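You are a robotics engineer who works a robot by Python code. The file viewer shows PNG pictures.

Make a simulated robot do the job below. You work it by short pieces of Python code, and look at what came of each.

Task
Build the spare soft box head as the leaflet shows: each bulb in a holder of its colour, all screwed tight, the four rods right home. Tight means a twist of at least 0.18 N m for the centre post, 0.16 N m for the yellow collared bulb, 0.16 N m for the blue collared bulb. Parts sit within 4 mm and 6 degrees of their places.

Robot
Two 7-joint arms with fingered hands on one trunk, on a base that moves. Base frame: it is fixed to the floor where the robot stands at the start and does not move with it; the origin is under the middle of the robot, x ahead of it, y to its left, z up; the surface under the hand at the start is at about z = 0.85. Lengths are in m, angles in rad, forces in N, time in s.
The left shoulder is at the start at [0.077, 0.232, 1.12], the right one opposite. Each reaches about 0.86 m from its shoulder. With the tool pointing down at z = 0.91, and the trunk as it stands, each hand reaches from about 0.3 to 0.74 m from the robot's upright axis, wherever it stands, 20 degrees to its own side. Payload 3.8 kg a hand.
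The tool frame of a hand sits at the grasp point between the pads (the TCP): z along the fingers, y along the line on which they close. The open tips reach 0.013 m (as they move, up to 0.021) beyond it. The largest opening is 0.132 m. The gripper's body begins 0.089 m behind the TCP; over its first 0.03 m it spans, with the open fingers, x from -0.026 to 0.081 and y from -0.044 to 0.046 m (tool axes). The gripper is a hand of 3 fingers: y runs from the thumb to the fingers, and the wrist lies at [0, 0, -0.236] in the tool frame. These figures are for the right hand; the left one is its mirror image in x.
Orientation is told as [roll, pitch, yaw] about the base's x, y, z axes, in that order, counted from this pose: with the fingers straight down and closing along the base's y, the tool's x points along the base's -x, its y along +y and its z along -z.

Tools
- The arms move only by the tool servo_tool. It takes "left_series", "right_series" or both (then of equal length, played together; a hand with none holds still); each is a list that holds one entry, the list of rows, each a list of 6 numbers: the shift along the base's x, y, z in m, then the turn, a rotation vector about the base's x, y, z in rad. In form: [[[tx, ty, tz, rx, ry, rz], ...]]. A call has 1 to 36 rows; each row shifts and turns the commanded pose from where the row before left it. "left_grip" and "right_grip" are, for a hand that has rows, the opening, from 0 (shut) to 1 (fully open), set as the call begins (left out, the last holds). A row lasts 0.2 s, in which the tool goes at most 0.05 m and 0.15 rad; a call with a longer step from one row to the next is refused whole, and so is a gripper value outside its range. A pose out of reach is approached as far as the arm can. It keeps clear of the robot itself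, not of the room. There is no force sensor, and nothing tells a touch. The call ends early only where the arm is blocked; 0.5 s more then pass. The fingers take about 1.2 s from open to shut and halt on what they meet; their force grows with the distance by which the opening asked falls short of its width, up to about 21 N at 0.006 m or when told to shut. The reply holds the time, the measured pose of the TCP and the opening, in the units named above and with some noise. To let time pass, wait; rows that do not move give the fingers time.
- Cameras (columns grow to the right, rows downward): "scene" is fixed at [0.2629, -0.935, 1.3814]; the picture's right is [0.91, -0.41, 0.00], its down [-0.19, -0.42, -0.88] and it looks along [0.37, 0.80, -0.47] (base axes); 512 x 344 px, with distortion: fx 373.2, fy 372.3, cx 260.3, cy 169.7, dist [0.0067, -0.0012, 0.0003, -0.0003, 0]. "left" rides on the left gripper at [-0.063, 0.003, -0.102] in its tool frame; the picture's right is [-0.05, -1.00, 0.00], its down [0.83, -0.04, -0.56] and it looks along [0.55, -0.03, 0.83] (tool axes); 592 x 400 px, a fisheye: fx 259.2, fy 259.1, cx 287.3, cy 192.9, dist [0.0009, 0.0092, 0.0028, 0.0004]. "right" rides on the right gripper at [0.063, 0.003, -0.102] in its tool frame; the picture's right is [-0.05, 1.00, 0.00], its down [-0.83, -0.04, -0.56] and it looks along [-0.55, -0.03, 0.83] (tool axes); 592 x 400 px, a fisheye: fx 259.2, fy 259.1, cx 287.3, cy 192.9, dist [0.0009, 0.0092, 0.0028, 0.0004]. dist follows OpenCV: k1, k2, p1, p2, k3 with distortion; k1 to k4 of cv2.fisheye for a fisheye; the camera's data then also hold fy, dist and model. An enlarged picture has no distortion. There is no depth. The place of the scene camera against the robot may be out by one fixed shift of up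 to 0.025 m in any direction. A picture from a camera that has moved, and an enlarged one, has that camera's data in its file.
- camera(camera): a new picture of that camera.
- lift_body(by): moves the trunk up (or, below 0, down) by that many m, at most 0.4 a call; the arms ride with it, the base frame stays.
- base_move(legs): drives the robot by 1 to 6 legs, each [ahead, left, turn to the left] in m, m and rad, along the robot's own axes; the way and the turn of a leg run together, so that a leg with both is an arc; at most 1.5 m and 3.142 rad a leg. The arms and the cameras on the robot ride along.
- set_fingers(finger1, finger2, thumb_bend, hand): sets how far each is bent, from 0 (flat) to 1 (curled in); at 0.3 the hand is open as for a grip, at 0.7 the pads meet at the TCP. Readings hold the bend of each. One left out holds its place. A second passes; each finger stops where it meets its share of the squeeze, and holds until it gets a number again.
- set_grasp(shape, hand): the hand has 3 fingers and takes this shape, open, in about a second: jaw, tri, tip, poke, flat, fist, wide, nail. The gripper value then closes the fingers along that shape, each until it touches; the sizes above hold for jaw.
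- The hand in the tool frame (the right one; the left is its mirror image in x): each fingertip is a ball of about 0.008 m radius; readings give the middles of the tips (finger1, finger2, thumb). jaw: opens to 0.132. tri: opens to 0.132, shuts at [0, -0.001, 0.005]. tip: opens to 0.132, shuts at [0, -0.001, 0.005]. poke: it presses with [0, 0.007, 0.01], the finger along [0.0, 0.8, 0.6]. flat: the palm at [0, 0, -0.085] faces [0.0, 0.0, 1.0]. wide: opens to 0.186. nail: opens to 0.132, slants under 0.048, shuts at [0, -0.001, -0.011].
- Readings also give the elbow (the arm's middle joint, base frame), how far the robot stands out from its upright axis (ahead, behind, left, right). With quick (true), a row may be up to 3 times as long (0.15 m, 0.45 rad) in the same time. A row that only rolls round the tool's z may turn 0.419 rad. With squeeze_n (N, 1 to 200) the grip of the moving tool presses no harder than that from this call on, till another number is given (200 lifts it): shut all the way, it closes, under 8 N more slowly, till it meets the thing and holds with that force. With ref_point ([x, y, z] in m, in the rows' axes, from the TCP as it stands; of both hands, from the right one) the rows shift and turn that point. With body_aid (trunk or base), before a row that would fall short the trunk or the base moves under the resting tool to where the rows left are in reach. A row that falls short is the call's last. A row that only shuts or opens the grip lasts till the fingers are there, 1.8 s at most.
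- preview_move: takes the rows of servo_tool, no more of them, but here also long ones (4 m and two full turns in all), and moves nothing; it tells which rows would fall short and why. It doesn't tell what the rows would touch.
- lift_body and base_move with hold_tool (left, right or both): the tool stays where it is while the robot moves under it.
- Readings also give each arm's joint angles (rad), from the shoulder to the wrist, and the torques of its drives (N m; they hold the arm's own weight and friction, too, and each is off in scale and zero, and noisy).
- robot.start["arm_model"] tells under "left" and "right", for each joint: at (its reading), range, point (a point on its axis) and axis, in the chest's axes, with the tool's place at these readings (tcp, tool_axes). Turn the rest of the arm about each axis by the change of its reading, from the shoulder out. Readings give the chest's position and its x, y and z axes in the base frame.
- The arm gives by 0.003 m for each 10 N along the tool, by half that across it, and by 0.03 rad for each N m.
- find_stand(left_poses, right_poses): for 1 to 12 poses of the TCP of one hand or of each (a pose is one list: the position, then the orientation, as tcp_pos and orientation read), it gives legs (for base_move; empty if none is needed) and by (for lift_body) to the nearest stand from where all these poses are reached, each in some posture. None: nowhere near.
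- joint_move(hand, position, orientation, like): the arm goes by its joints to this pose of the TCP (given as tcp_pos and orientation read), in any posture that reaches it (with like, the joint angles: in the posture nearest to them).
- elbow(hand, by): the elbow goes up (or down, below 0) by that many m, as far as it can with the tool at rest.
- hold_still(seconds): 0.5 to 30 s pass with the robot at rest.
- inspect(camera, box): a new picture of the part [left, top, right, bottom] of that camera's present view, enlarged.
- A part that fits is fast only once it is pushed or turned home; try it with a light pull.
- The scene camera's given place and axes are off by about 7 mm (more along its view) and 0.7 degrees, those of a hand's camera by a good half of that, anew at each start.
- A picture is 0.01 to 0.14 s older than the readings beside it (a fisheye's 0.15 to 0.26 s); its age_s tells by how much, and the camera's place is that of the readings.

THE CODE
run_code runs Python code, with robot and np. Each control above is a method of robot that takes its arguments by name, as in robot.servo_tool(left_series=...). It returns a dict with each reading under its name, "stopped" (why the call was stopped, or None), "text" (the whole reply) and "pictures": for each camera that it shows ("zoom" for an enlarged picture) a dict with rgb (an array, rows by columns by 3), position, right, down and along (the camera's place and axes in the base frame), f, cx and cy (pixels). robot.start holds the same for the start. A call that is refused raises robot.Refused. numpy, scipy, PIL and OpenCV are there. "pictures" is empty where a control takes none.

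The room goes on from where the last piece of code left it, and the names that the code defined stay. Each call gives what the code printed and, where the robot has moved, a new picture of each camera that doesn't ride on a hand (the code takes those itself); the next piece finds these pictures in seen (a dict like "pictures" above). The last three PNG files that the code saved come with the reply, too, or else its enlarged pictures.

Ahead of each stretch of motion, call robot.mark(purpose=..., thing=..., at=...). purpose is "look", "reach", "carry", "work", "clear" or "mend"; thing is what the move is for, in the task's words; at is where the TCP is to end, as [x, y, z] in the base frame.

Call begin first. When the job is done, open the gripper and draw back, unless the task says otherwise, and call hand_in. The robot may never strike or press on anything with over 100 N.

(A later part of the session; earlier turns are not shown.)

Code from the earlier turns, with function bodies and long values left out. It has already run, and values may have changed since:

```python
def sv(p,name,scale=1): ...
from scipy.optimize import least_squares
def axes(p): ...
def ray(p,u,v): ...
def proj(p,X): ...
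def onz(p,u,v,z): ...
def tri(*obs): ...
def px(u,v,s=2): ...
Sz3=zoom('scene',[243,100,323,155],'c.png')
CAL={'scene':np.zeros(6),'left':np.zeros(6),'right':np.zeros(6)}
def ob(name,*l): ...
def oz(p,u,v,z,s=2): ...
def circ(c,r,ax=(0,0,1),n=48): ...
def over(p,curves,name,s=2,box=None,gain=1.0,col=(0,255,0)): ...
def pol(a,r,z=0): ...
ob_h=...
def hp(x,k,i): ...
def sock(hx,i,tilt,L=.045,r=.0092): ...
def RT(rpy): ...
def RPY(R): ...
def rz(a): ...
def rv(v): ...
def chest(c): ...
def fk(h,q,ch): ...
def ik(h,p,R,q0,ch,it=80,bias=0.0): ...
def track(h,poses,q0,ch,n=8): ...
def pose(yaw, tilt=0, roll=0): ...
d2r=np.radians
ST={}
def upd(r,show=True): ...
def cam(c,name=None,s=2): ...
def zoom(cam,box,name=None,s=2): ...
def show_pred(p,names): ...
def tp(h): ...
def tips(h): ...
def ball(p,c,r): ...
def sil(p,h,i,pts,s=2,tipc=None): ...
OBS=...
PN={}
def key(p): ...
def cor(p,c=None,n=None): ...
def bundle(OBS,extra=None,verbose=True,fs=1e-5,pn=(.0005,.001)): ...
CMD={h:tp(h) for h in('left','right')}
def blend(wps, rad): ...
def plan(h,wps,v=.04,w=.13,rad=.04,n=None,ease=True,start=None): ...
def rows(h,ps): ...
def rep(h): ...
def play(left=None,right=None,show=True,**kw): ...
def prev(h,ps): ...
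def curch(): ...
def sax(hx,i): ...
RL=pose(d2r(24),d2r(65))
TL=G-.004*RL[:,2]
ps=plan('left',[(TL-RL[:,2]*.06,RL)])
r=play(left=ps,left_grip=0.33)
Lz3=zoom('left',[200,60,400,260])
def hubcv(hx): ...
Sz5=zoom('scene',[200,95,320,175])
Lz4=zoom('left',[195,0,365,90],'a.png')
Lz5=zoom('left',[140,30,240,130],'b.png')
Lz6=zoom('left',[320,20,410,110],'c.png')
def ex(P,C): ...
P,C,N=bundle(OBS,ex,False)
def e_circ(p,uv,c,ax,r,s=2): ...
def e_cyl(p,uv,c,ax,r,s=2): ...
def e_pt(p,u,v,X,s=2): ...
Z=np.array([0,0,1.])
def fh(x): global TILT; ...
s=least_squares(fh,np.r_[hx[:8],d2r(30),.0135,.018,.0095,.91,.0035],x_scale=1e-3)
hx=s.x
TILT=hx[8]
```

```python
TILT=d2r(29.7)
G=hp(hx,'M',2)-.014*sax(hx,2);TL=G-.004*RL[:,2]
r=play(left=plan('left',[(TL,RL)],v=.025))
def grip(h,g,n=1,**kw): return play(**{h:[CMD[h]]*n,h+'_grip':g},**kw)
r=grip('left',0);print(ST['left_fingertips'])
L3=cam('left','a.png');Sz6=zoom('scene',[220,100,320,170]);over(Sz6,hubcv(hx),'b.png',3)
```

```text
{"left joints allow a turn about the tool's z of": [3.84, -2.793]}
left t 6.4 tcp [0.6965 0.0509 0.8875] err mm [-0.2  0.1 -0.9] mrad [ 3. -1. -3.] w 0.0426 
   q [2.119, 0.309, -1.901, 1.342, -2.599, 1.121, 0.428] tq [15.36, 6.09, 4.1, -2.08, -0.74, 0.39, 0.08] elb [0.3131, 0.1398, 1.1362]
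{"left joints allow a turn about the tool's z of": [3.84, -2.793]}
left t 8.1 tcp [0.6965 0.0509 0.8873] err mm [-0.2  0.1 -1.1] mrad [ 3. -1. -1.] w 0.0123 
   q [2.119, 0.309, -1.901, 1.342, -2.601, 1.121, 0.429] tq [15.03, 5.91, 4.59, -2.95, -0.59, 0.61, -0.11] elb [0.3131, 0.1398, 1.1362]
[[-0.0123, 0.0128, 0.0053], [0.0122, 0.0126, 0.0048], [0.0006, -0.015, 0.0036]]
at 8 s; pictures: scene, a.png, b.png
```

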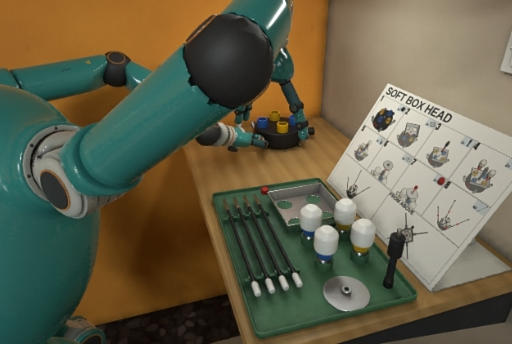

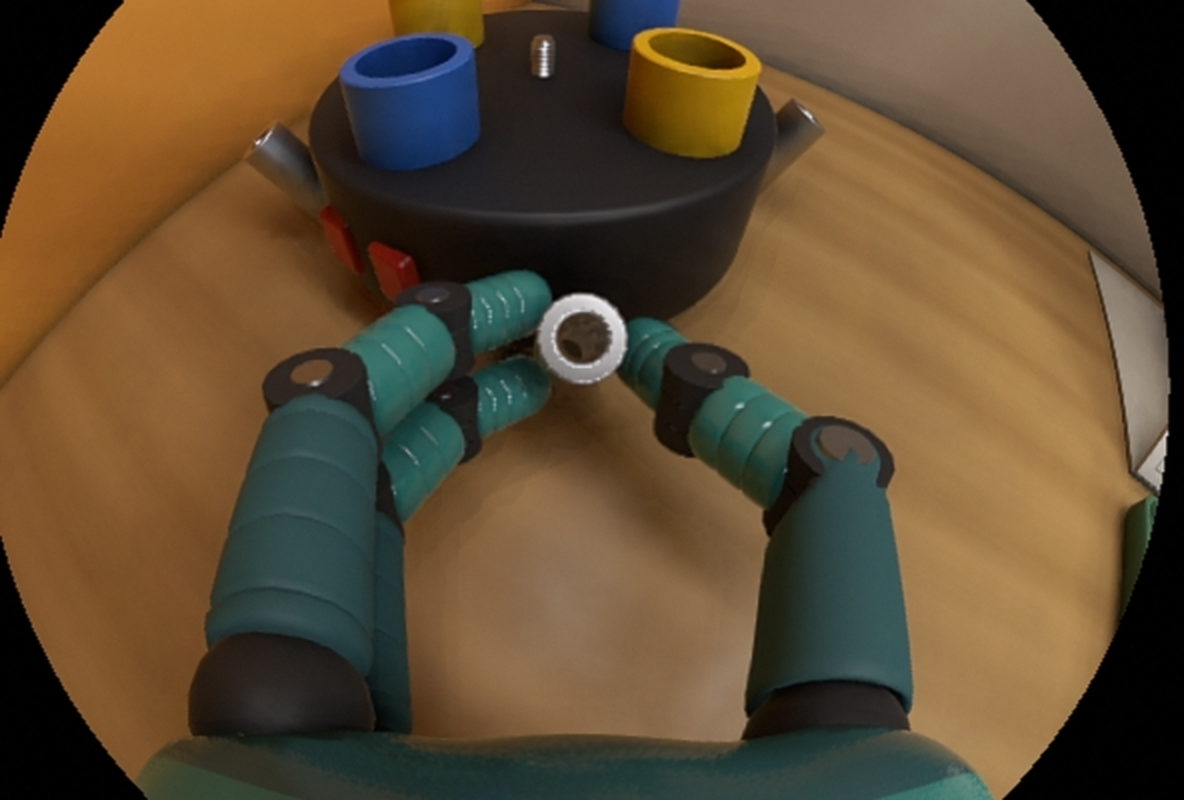

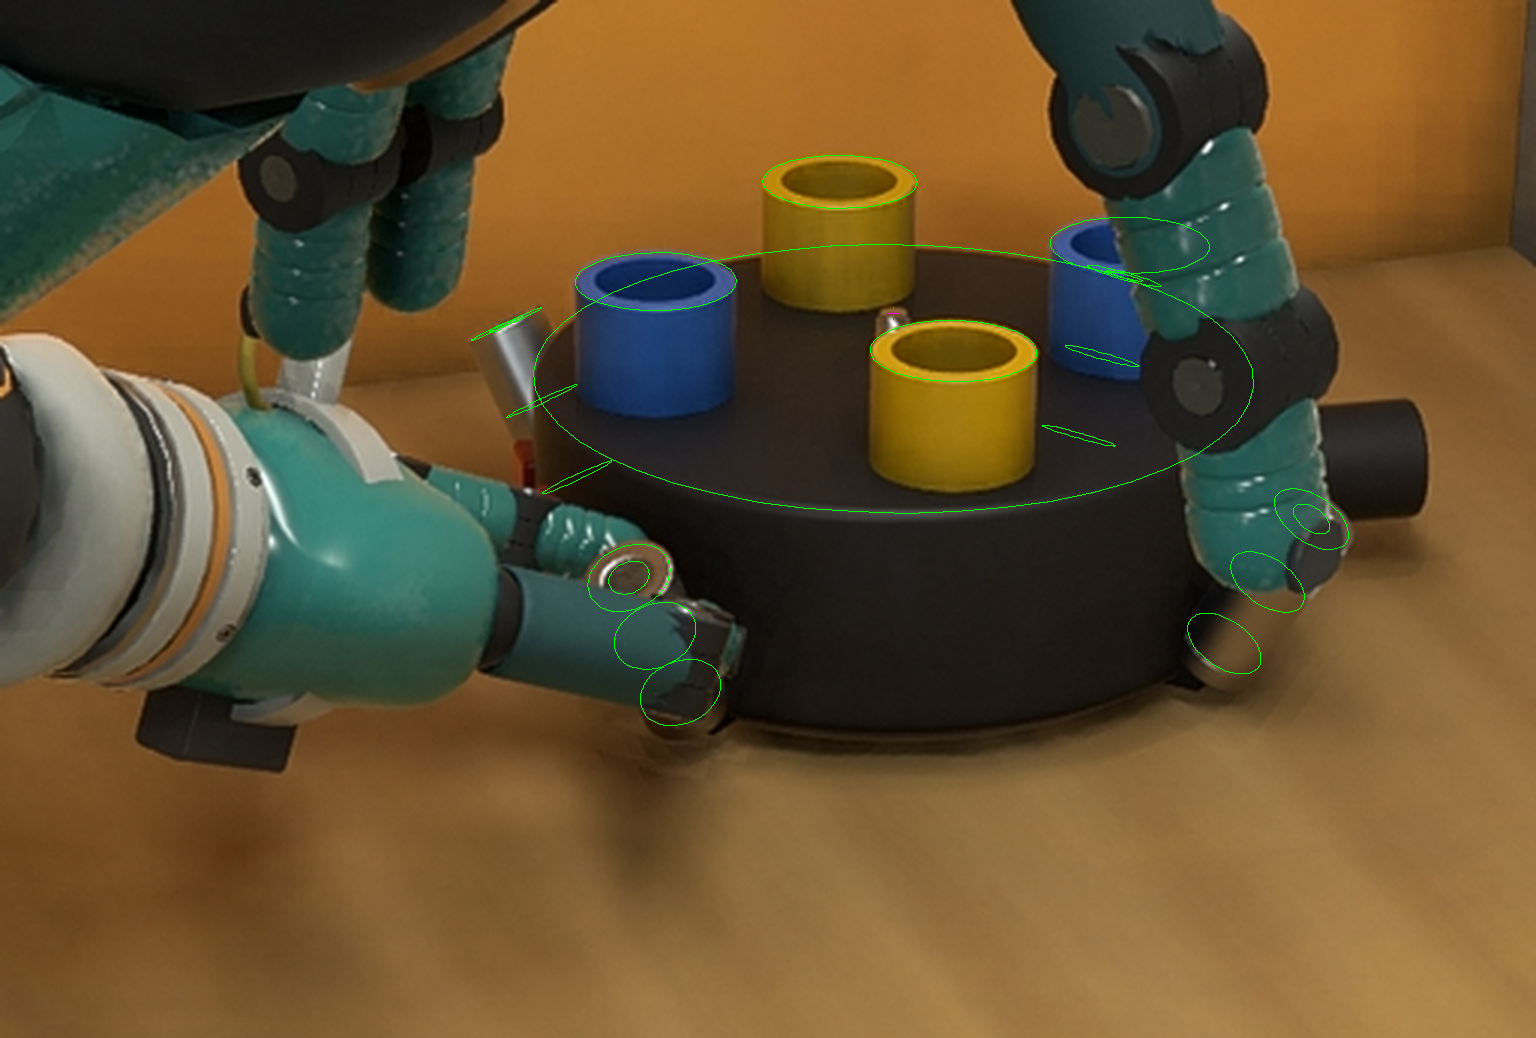

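```python
DS=np.array([-.168,-.114,0])
robot.mark(purpose='carry',thing='soft box head hub',at=(TL+DS).tolist())
r=play(left=plan('left',[(TL+DS*.06,RL)],v=.005))
L4=cam('left','a.png');Sz6=zoom('scene',[220,100,320,170]);over(Sz6,hubcv(hx),'b.png',2)
```

```text
{"left joints allow a turn about the tool's z of": [4.014, -2.793]}
left t 9.5 tcp [0.6897 0.0479 0.8862] err mm [ 3.1  3.9 -2.2] mrad [4. 0. 7.] w 0.0117 
   q [2.122, 0.316, -1.899, 1.381, -2.602, 1.152, 0.443] tq [15.83, 3.15, 5.59, 0.07, -0.58, -0.02, -0.02] elb [0.3131, 0.1427, 1.139]
at 10 s; pictures: scene, a.png, b.png
```

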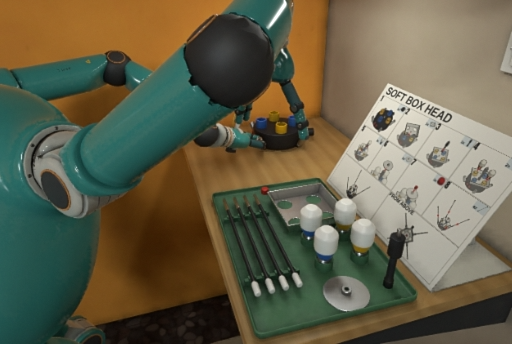

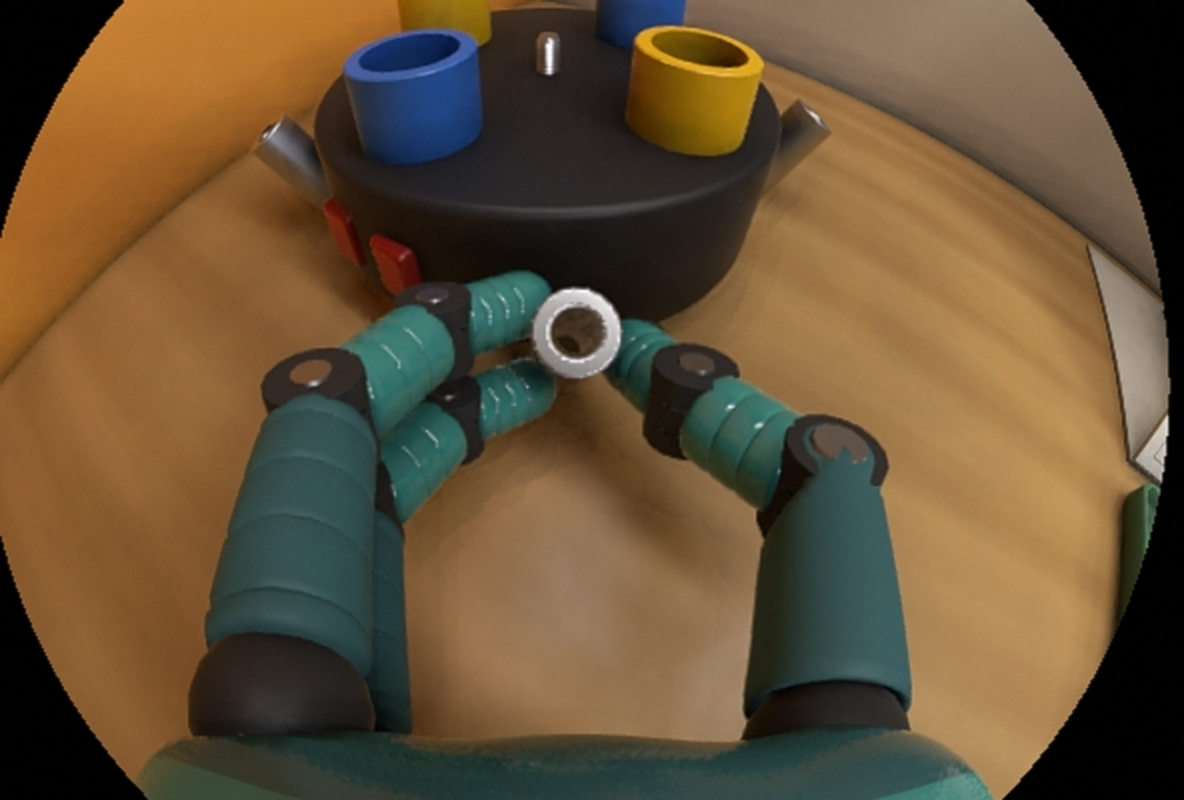

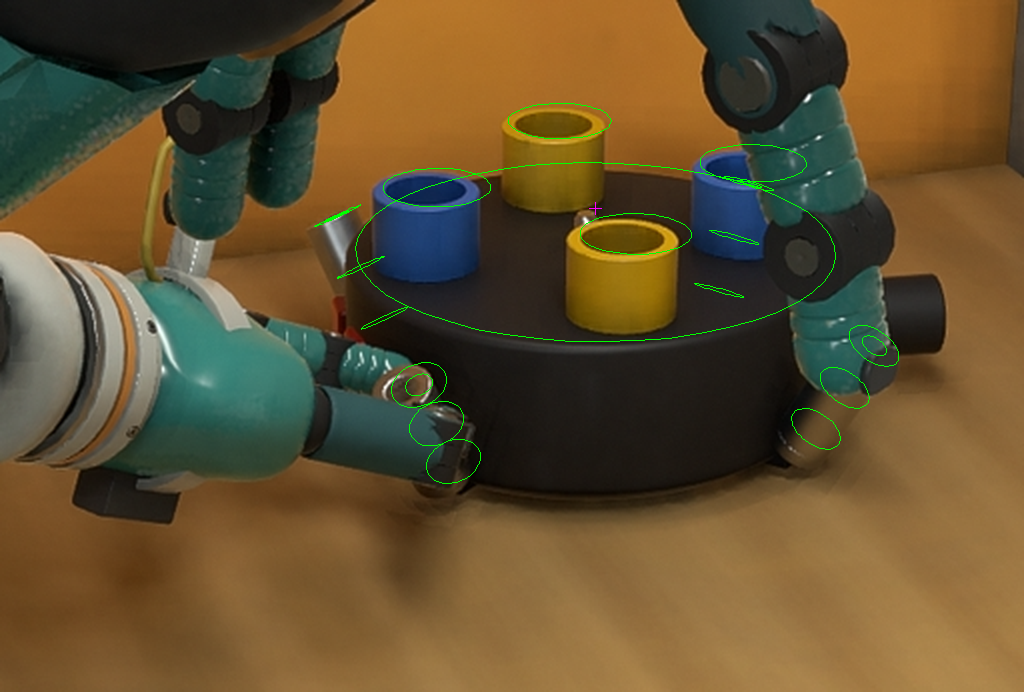

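```python
r=play(left=plan('left',[(TL+DS*.45,RL)],v=.014));print(ST['left_fingertips'])
L4=cam('left','a.png')
```

```text
{"left joints allow a turn about the tool's z of": [4.189, -2.793]}
left t 11.4 tcp [0.6249 0.0035 0.8875] err mm [ 3.8  4.  -0.9] mrad [2. 1. 7.] w 0.0103 
   q [2.166, 0.307, -1.887, 1.642, -2.597, 1.382, 0.567] tq [14.64, 2.07, 5.58, 0.53, -0.79, -0.17, -0.05] elb [0.3124, 0.138, 1.1487]
[[-0.0118, 0.0151, 0.0061], [0.0117, 0.0106, 0.0053], [0.0007, -0.0127, 0.0032]]
at 11 s; pictures: scene, a.png
```

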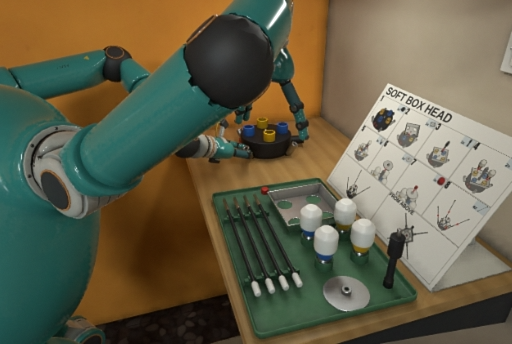

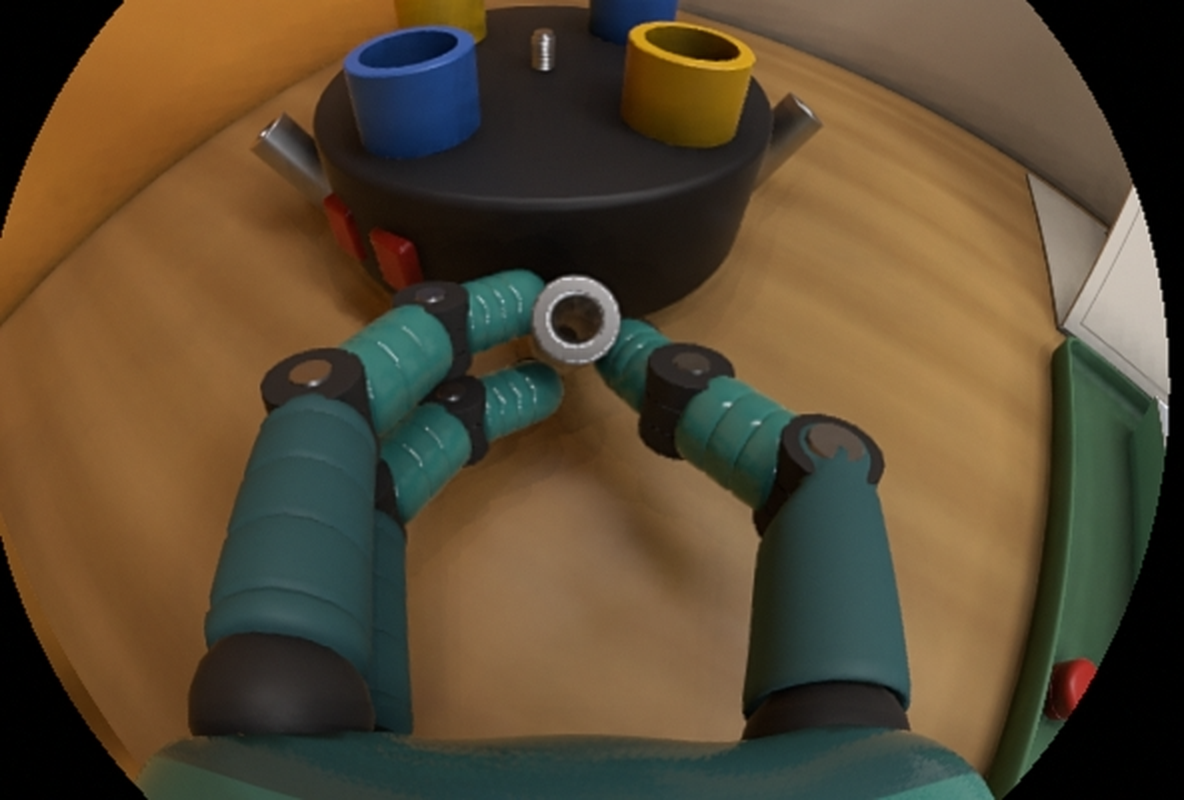

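```python
u=DS/np.linalg.norm(DS)
ps=plan('left',[(TL+DS+u*.008,RL)],v=.022);ps+=plan('left',[(TL+DS+u*.001,RL)],v=.008,start=ps[-1])
r=play(left=ps);print(ST['left_fingertips'])
L4=cam('left','a.png')
```

```text
{"left joints allow a turn about the tool's z of": [4.363, -2.618]}
left t 14.1 tcp [ 0.5283 -0.0639  0.8884] err mm [ 0.4 -0.1 -0. ] mrad [ 2. -2. -3.] w 0.0 
   q [2.248, 0.18, -1.873, 1.904, -2.494, 1.665, 0.78] tq [11.68, 6.83, 4.35, -0.71, -0.53, 0.87, -0.04] elb [0.3185, 0.089, 1.1635]
[[-0.0117, 0.0013, 0.004], [0.0119, 0.002, 0.0041], [-0.0001, -0.0022, 0.0017]]
at 14 s; pictures: scene, a.png
```

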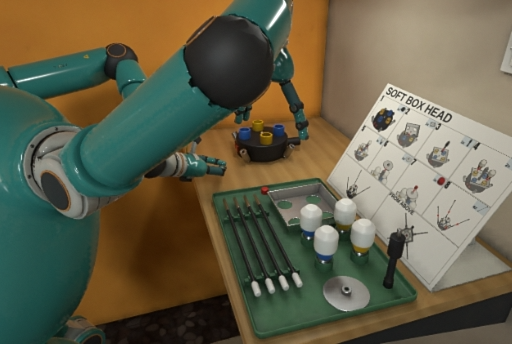

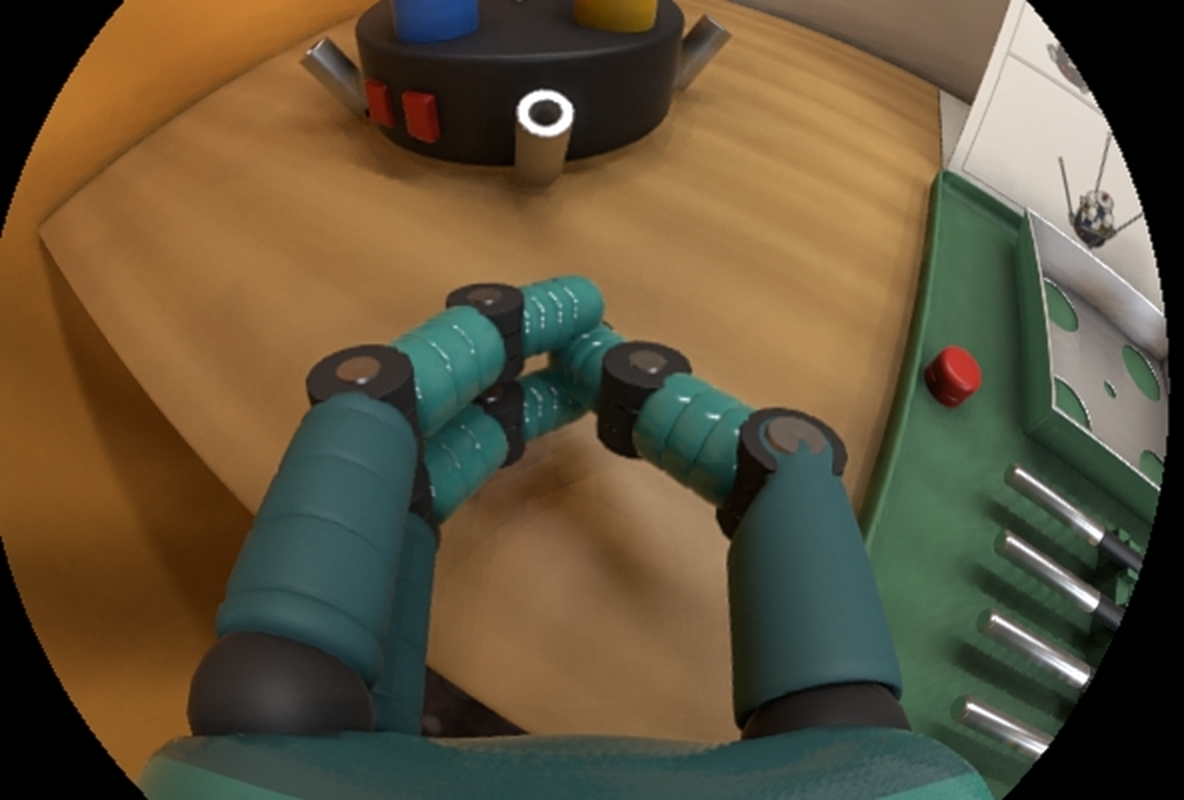

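```python
from scipy.ndimage import map_coordinates,gaussian_filter
Lz7=zoom('left',[140,0,380,110],'a.png');Sz7=zoom('scene',[222,108,307,168],'b.png')
```

```text
at 17 s; pictures: a.png, b.png
```

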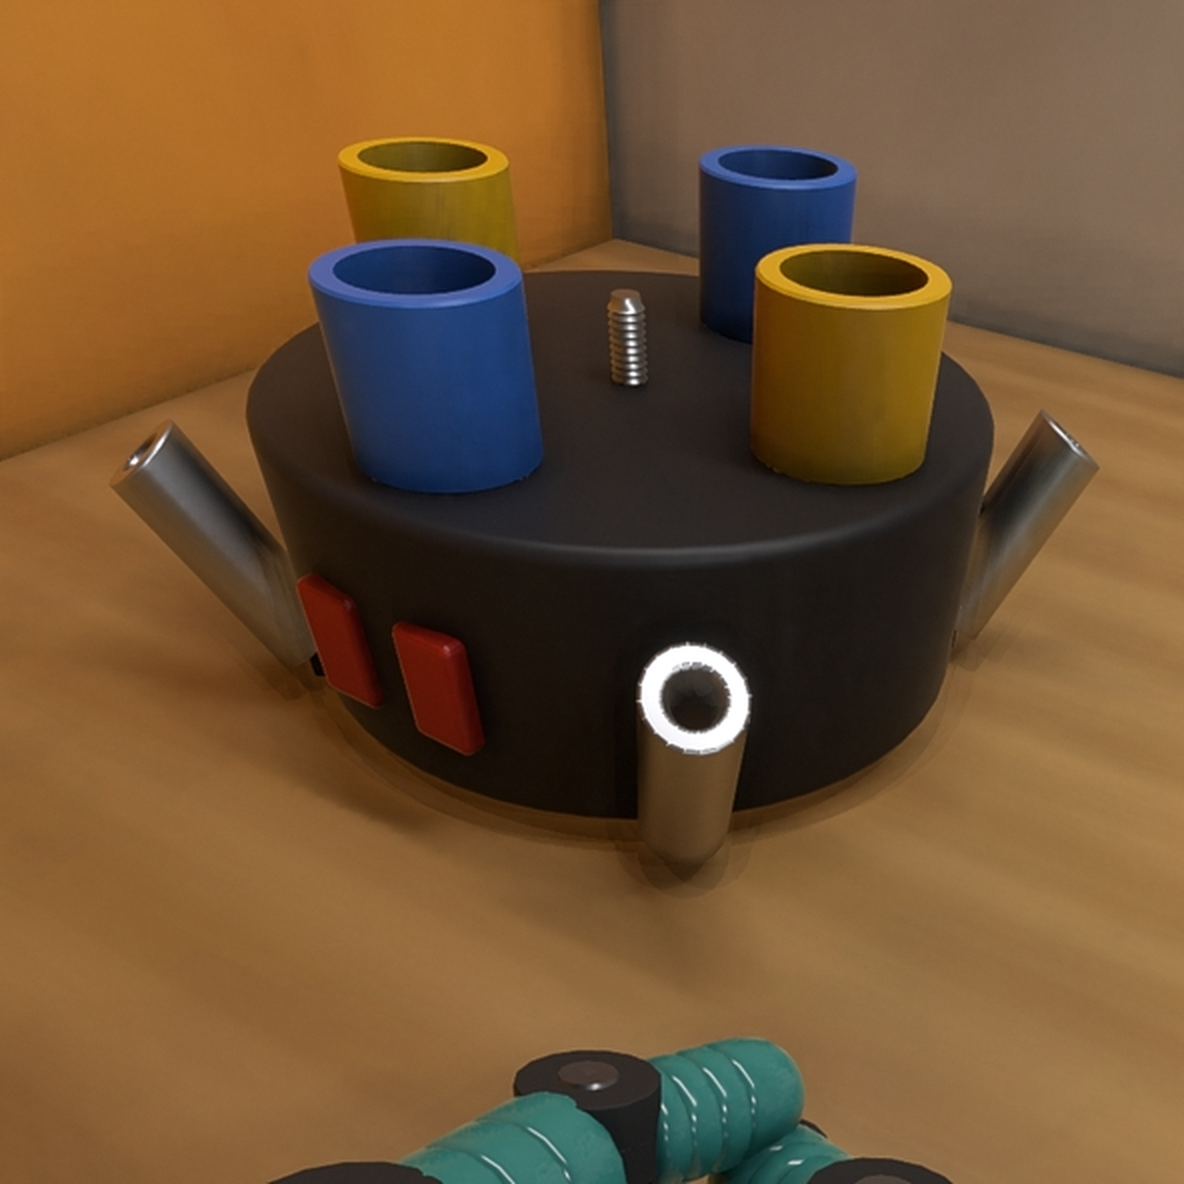

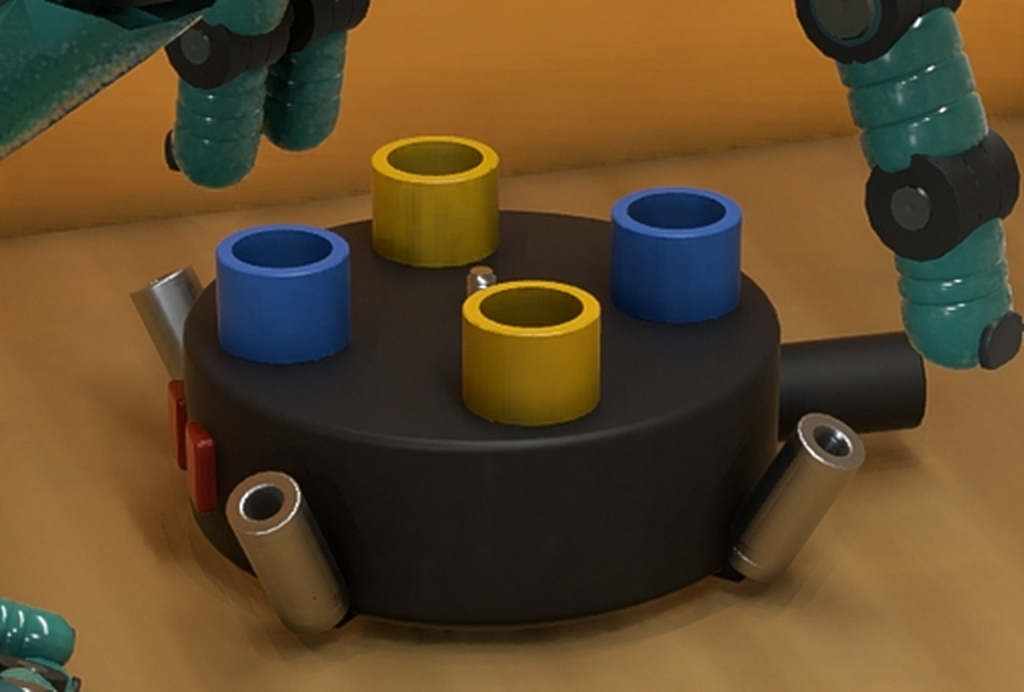

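```python
def fithub(obs,x0=None,freez=False):
    global hx
    def mk(y):
        x=hx.copy();x[:3]=y[:3]
        if freez:x[[4,6,7]]+=y[3]
        return x
    s=least_squares(lambda y:np.concatenate([np.array(e_pt(p,u,v,hp(mk(y),k,i)))*(500 if p['cam']=='scene' else 1e3) for p,u,v,k,i in obs]),np.r_[hx[:3] if x0 is None else x0,0],x_scale=1e-3)
    print('hub',s.x,np.degrees(s.x[2]),'res',np.round(np.linalg.norm(s.fun.reshape(-1,3),axis=1),1));return mk(s.x)
oh2=[(Lz7,414,268,'H',2),(Lz7,854,271,'H',3),(Lz7,423,156,'H',1),(Lz7,778,164,'H',0),(Lz7,695,697,'M',2),(Lz7,143,453,'M',1),(Lz7,1070,440,'M',3),(Lz7,624,295,'S',0),
(Sz7,283,248,'H',2),(Sz7,532,305,'H',3),(Sz7,435,158,'H',1),(Sz7,677,210,'H',0),(Sz7,264,502,'M',2),(Sz7,831,442,'M',3),(Sz7,481,272,'S',0)]
fithub(oh2,[.7,.05,-.2],True);hx=fithub(oh2,[.7,.05,-.2])
```

```text
hub [ 0.6982  0.0471 -0.1853 -0.0014] -10.615312864526645 res [0.2 0.3 0.4 0.6 0.3 0.4 0.9 0.5 0.8 1.  0.8 0.8 0.7 0.5 0.6]
hub [ 0.6965  0.0459 -0.1842  0.    ] -10.556354839435205 res [0.8 1.  1.4 1.6 0.2 1.3 1.7 1.4 0.7 0.9 0.5 0.7 0.7 0.5 0.4]
at 17 s; pictures: none, as the robot has not moved
```

```python
a2=hx[2]+np.pi/4+np.pi;nin=pol(a2,-np.cos(TILT),np.sin(TILT))
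RL=pose(d2r(26),d2r(68));G=hp(hx,'M',2)-.015*sax(hx,2)+.0055*nin;TL=G-.004*RL[:,2]
robot.mark(purpose='mend',thing='soft box head hub',at=TL.tolist())
r=play(left=plan('left',[(TL-RL[:,2]*.03,RL),(TL,RL)],v=.025,rad=.02),left_grip=.3)
r=grip('left',0);print(ST['left_fingertips'])
L4=cam('left','a.png')
```

```text
{"left joints allow a turn about the tool's z of": [4.189, -2.618]}
left t 18.8 tcp [ 0.617  -0.0096  0.8902] err mm [ 2.3 -0.   0.1] mrad [ 2.  3. -5.] w 0.0392 
   q [2.225, 0.237, -1.946, 1.642, -2.564, 1.435, 0.665] tq [13.91, 6.94, 3.82, -1.4, -0.69, 0.66, 0.0] elb [0.3172, 0.1116, 1.1612]
{"left joints allow a turn about the tool's z of": [4.189, -2.618]}
left t 20.3 tcp [ 0.6154 -0.0099  0.8911] err mm [ 0.7 -0.3  1. ] mrad [2. 1. 1.] w 0.0168 
   q [2.227, 0.237, -1.946, 1.648, -2.56, 1.443, 0.67] tq [13.93, 5.27, 4.77, -2.73, -1.23, -0.02, -0.17] elb [0.3172, 0.1116, 1.1612]
[[-0.0125, 0.018, 0.0073], [0.0127, 0.0157, 0.0048], [0.0002, -0.0193, 0.0043]]
at 20 s; pictures: scene, a.png
```

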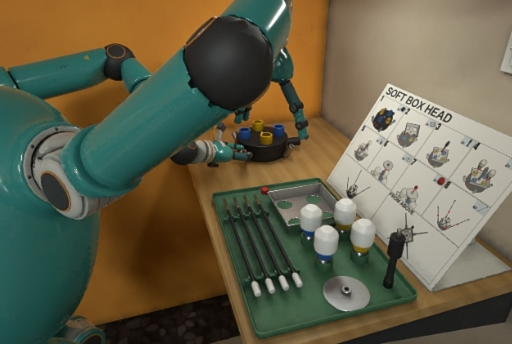

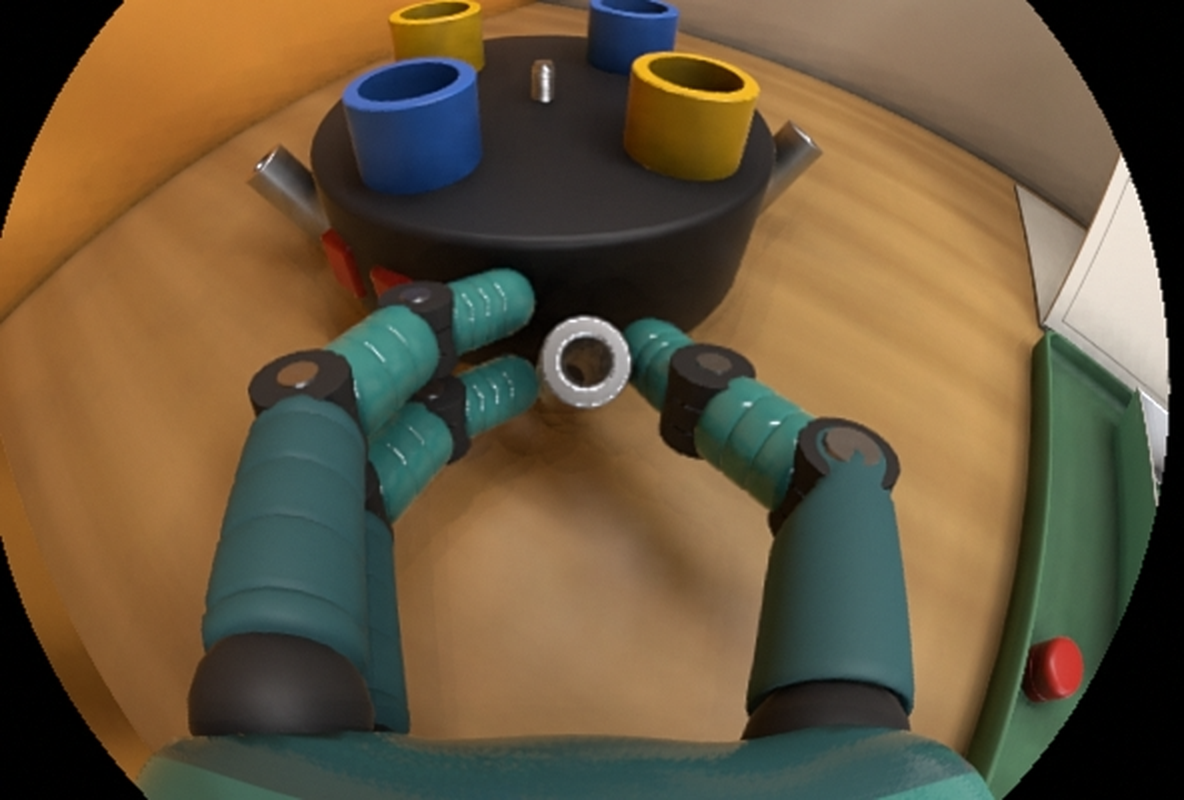

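```python
DS=np.array([-.082,-.055,0]);u=DS/np.linalg.norm(DS)
robot.mark(purpose='carry',thing='soft box head hub',at=(TL+DS).tolist())
ps=plan('left',[(TL+DS+u*.008+[0,0,.001],RL)],v=.025);ps+=plan('left',[(TL+DS+u*.003,RL)],v=.012,start=ps[-1],ease=False)
r=play(left=ps);print(ST['left_fingertips'])
L4=cam('left','a.png')
```

```text
{"left joints allow a turn about the tool's z of": [4.363, -2.443]}
left t 22.2 tcp [ 0.5307 -0.0665  0.8911] err mm [ 0.5 -0.3  1. ] mrad [ 3.  1. -3.] w 0.0 
   q [2.3, 0.119, -1.92, 1.868, -2.454, 1.682, 0.85] tq [11.41, 7.78, 4.02, -0.97, -0.48, 0.82, -0.04] elb [0.318, 0.0646, 1.1712]
[[-0.0117, 0.0011, 0.004], [0.0123, 0.0003, 0.0025], [-0.0004, -0.0033, 0.0017]]
at 22 s; pictures: scene, a.png
```

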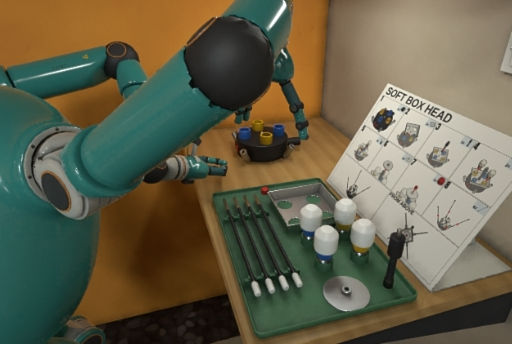

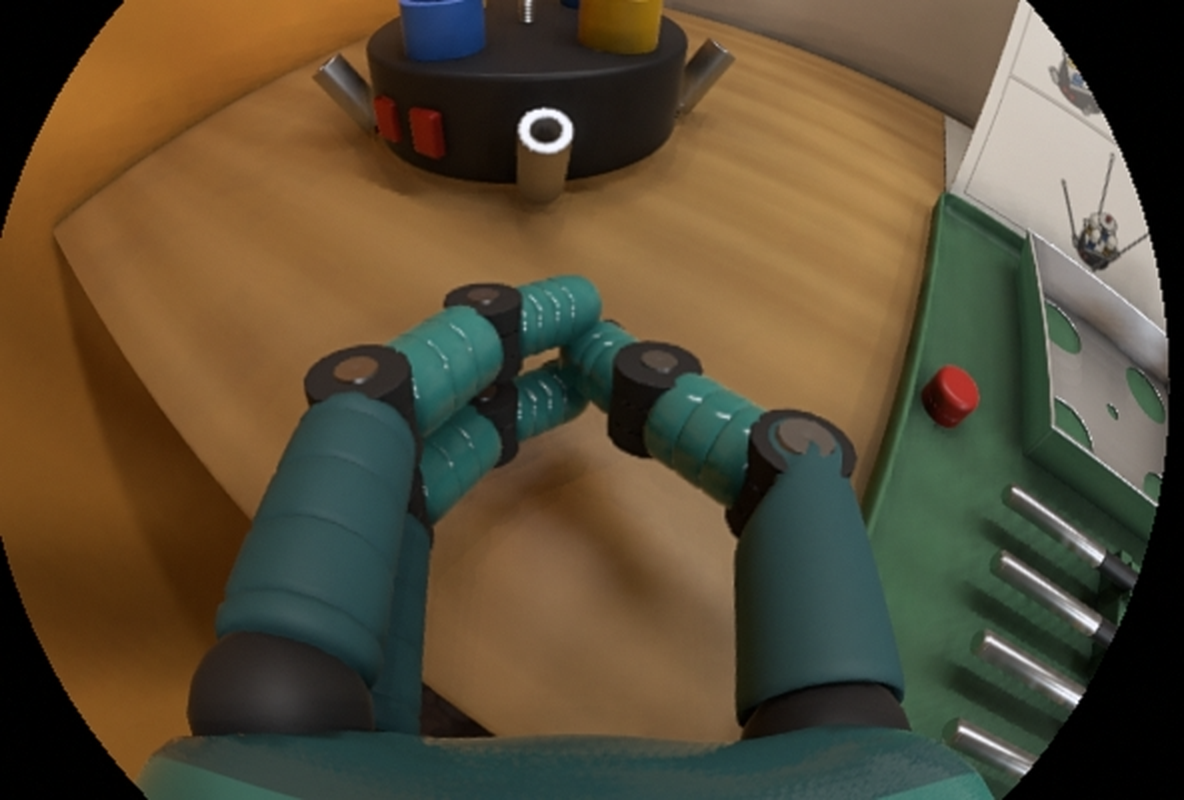

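```python
W=np.r_[hx[:2],0]
cN=(0.092,-0.096,0.5);ch=chest(cN)
q0=ik('right',np.array([.657,-.302,1.0]),pose(d2r(-6)),[2.3,.8,-1.5,1.5,2.2,-1.2,-1],ch)[0];print(q0)
seq=[([.657,-.302,.87],pose(d2r(-6))),(W+[0,0,.93],pose(d2r(34))),([.675,-.574,.96],pose(d2r(20))),(W+[0,0,1.05],pose(d2r(90))),(W+[0,0,1.02],pose(d2r(-120))),([.68,-.42,.92],pose(d2r(-6))),(W+[.01,.054,1.03],pose(d2r(77))),(W+[.054,-.01,1.04],pose(d2r(-13))),(W+[0,0,1.09],pose(0)),([.594,-.558,.865],pose(0)),([.46,-.40,.875],rv(pol(d2r(82),d2r(17)))@pose(d2r(82)))]
for o in track('right',seq,q0,ch):print(' R',o[0],round(o[1],3),o[2])
RL=pose(d2r(24),d2r(80));TLp=CMD['left'][0]+[-.025,-.012,.035]
print(track('left',[(TLp,RL)],ST['left_joint angles'],curch()));prev('left',plan('left',[(TLp,RL)]))
```

```text
[ 2.4014  1.9738 -1.796   1.921   1.858  -1.6707 -0.5518]
 R [ 2.2029  1.9371 -2.0089  2.0003  1.7239 -1.2663 -0.5323] 0.0 [ 0.4639 -0.5139  1.1912]
 R [ 2.2317  0.939  -1.7963  1.3207  1.9897 -1.3669 -0.9097] 0.0 [ 0.5793 -0.2251  1.2148]
 R [ 2.3094  2.2696 -1.8781  1.3901  1.6923 -1.6711 -1.8481] 0.0 [ 0.3779 -0.5659  1.163 ]
 R [ 2.3751  0.93   -1.7036  1.1616  2.0466 -1.626  -1.9518] 0.0 [ 0.5619 -0.2195  1.2563]
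 R [ 1.9534  0.9305 -0.8764  2.1119  1.7281 -1.9771 -2.972 ] 0.299 [ 0.5948 -0.2152  1.0981]
 R [ 1.7873 -0.1643 -0.3615  2.4833  2.8323 -1.9771 -2.972 ] 0.582 [0.3627 0.0326 1.0145]
 R [ 2.1602 -0.085   2.5356  0.0649  2.8323 -1.9771 -2.2163] 0.379 [0.4587 0.0026 1.1081]
 R [ 2.2038  0.1532  2.5356  0.0649  2.8323 -1.9771 -1.102 ] 0.41 [ 0.5472 -0.0893  1.0999]
 R [ 2.2612  0.0588  2.5356  0.0649  2.8323 -1.9771 -1.0741] 0.372 [ 0.4841 -0.0204  1.1546]
 R [ 2.9371  1.3864  2.3756  1.6458  2.8323 -0.6165 -1.9023] 0.07 [ 0.4943 -0.4192  1.2962]
 R [ 2.9371  1.0799  2.5115  2.3131  2.7855 -0.4127 -2.972 ] 0.064 [ 0.4951 -0.3302  1.3454]
[(array([ 2.3524,  0.0368, -1.9613,  1.9486, -2.5243,  1.8935,  0.9591]), 0.00010844291436411851, array([0.3196, 0.0367, 1.1777]))]
every row is in reach
left fingertips at the last pose, as now bent (base frame): [[0.51, -0.075, 0.936], [0.506, -0.077, 0.913], [0.508, -0.08, 0.925]]
at 22 s; pictures: scene
```

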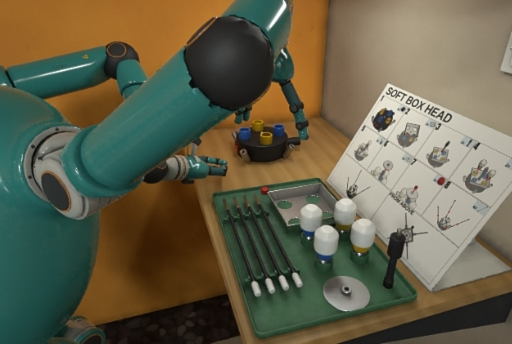

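```python
seq=seq[:4]+[(W+[0,0,1.02],pose(d2r(-20))),(W+[0,0,1.02],pose(d2r(-120))),(W+[0,0,1.1],pose(d2r(-20)))]+seq[5:]
for o in track('right',seq,q0,ch):print(' R',o[0],round(o[1],3),o[2])
```

```text
R [ 2.2029  1.9371 -2.0089  2.0003  1.7239 -1.2663 -0.5323] 0.0 [ 0.4639 -0.5139  1.1912]
 R [ 2.2317  0.939  -1.7963  1.3207  1.9897 -1.3669 -0.9097] 0.0 [ 0.5793 -0.2251  1.2148]
 R [ 2.3094  2.2696 -1.8781  1.3901  1.6923 -1.6711 -1.8481] 0.0 [ 0.3779 -0.5659  1.163 ]
 R [ 2.3751  0.93   -1.7036  1.1616  2.0466 -1.626  -1.9518] 0.0 [ 0.5619 -0.2195  1.2563]
 R [ 2.4622  0.9114 -1.9621  1.2153  2.1938 -1.4575 -0.0729] 0.0 [ 0.5528 -0.2158  1.2728]
 R [ 2.5964  0.8397 -2.2474  1.2106  2.4109 -1.345   1.5697] 0.0 [ 0.5318 -0.1996  1.3015]
 R [ 2.5458  0.869  -1.9237  1.0323  2.2307 -1.6475 -0.1413] 0.0 [ 0.5369 -0.2037  1.2954]
 R [ 2.5394  2.1756 -2.1471  1.7672  1.6809 -1.5588 -0.9083] 0.0 [ 0.4118 -0.5525  1.1566]
 R [ 2.3982  0.7108 -1.8853  0.8928  2.1901 -1.5628 -1.8317] 0.0 [ 0.5456 -0.1519  1.2515]
 R [ 2.4648  0.8047 -2.1146  0.882   2.3332 -1.5283 -0.4467] 0.0 [ 0.5479 -0.1838  1.2686]
 R [ 2.5981  0.8518 -2.0697  1.0593  2.3297 -1.5723 -0.523 ] 0.0 [ 0.5294 -0.2012  1.3055]
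 R [ 2.2568  2.5333 -2.0374  1.7842  1.613  -1.4581 -1.3784] 0.0 [ 0.2979 -0.5855  1.1336]
 R [ 1.9545  2.498  -1.8602  2.3577  1.8617 -1.4765 -2.3145] 0.0 [ 0.2961 -0.5785  1.1846]
at 22 s; pictures: none, as the robot has not moved
```

```python
TLp=CMD['left'][0]+[-.028,-.012,.038]
robot.mark(purpose='clear',thing='soft box head hub',at=TLp.tolist())
r=play(left=plan('left',[(TLp,RL)]))
robot.mark(purpose='reach',thing='reflector pan',at=[0.602,-0.252,1.104])
r=upd(robot.base_move(legs=[[0.102,0.072,-0.08]]))
CMD={h:tp(h) for h in('left','right')}
L5=cam('left','a.png');R5=cam('right','b.png')
```

```text
{"left joints allow a turn about the tool's z of": [4.363, -2.094]}
left t 23.5 tcp [ 0.4999 -0.0781  0.9251] err mm [-2.3  0.1 -3. ] mrad [-1.  1. -1.] w 0.0 
   q [2.505, -0.037, -2.046, 1.96, -2.377, 1.787, 1.115] tq [11.61, 10.35, 3.15, -1.51, -0.34, 1.38, -0.07] elb [0.3104, -0.002, 1.2087]
time_s: 25.1
left_tcp_pos: [0.5683, -0.007, 0.9277]
left_orientation: [0.0, -1.396, 0.338]
left_gripper_width: 0.0
left_shape: jaw
left_bend: [0.73, 0.73, 0.72]
left_fingertips: [[-0.0117, 0.0011, 0.004], [0.0123, 0.0003, 0.0025], [-0.0004, -0.0033, 0.0017]]
left_joint angles: [2.512, -0.031, -2.04, 1.963, -2.375, 1.789, 1.11]
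left_joint torques: [9.63, 9.32, 2.51, -1.22, -0.43, 1.04, -0.03]
left_elbow: [0.382, 0.0839, 1.2113]
right_tcp_pos: [0.602, -0.2518, 1.1028]
right_orientation: [0.0, -0.001, 0.421]
right_gripper_width: 0.1319
right_shape: jaw
right_bend: [0.3, 0.3, 0.3]
right_fingertips: [[0.0121, 0.0736, 0.0046], [-0.0119, 0.0741, 0.0054], [0.0002, -0.0755, 0.0043]]
right_joint angles: [0.398, 2.211, 0.387, 1.833, 2.257, -1.689, -1.018]
right_joint torques: [6.38, 8.79, 4.53, -2.84, 0.08, -0.06, 0.02]
right_elbow: [0.4195, -0.4831, 1.286]
trunk travel left (down, up): [-0.401, 0.081]
robot x, y, heading: [0.1024, -0.0849, 0.423]
stands out: [0.472, 0.28, 0.316, 0.573]
chest position: [0.1362, -0.0662, 1.1011]
chest axes: [[0.8354, 0.3732, -0.4035], [-0.4081, 0.9129, -0.0004], [0.3682, 0.165, 0.915]]
at 25 s; pictures: scene, a.png, b.png
```

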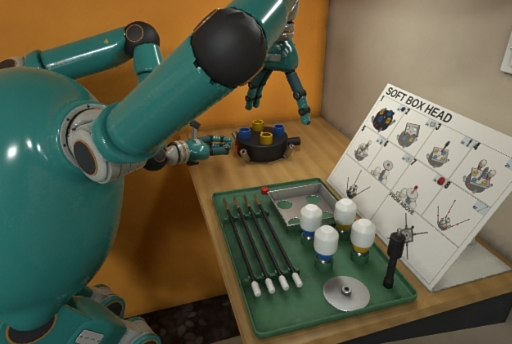

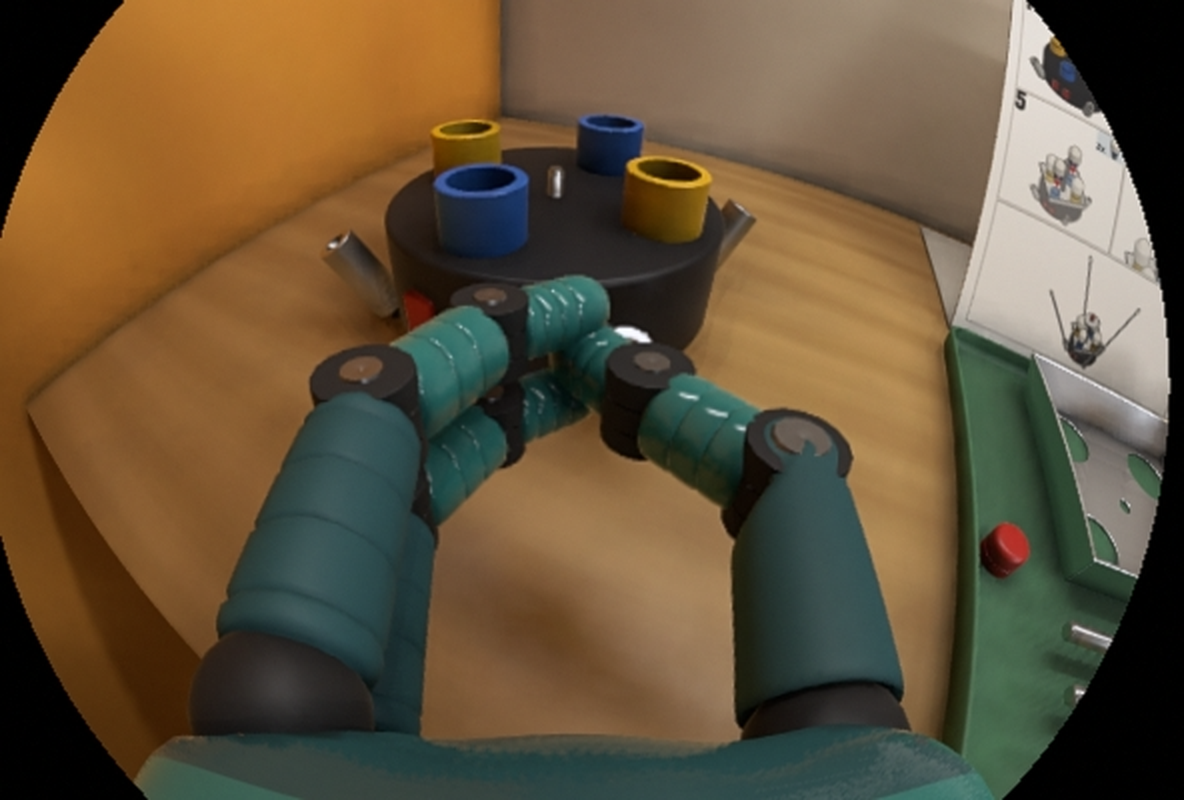

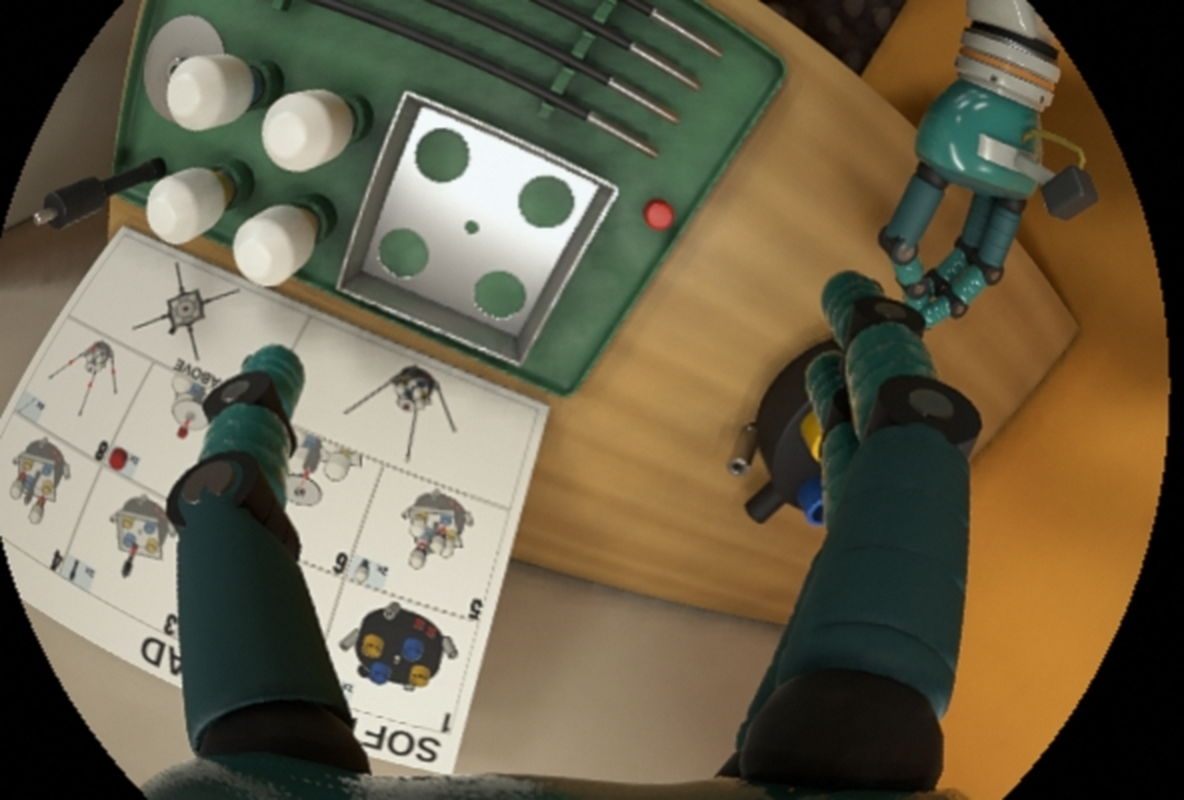

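```python
Lz8=zoom('left',[155,40,385,180],'a.png');Sz8=zoom('scene',[222,108,307,168],'b.png');Rz7=zoom('right',[165,35,345,195],'c.png')
show_pred(Rz7,['pA','pB','pC','pD','p0','cap','hA','hB','hC','hD','r4j'])
```

```text
{'pA': (942, 544), 'pB': (671, 1058), 'pC': (113, 822), 'pD': (275, 173), 'p0': (524, 663), 'cap': (1059, 632), 'hA': (734, 592), 'hB': (609, 862), 'hC': (322, 731), 'hD': (420, 428), 'r4j': (856, 303)}
at 25 s; pictures: a.png, b.png, c.png
```

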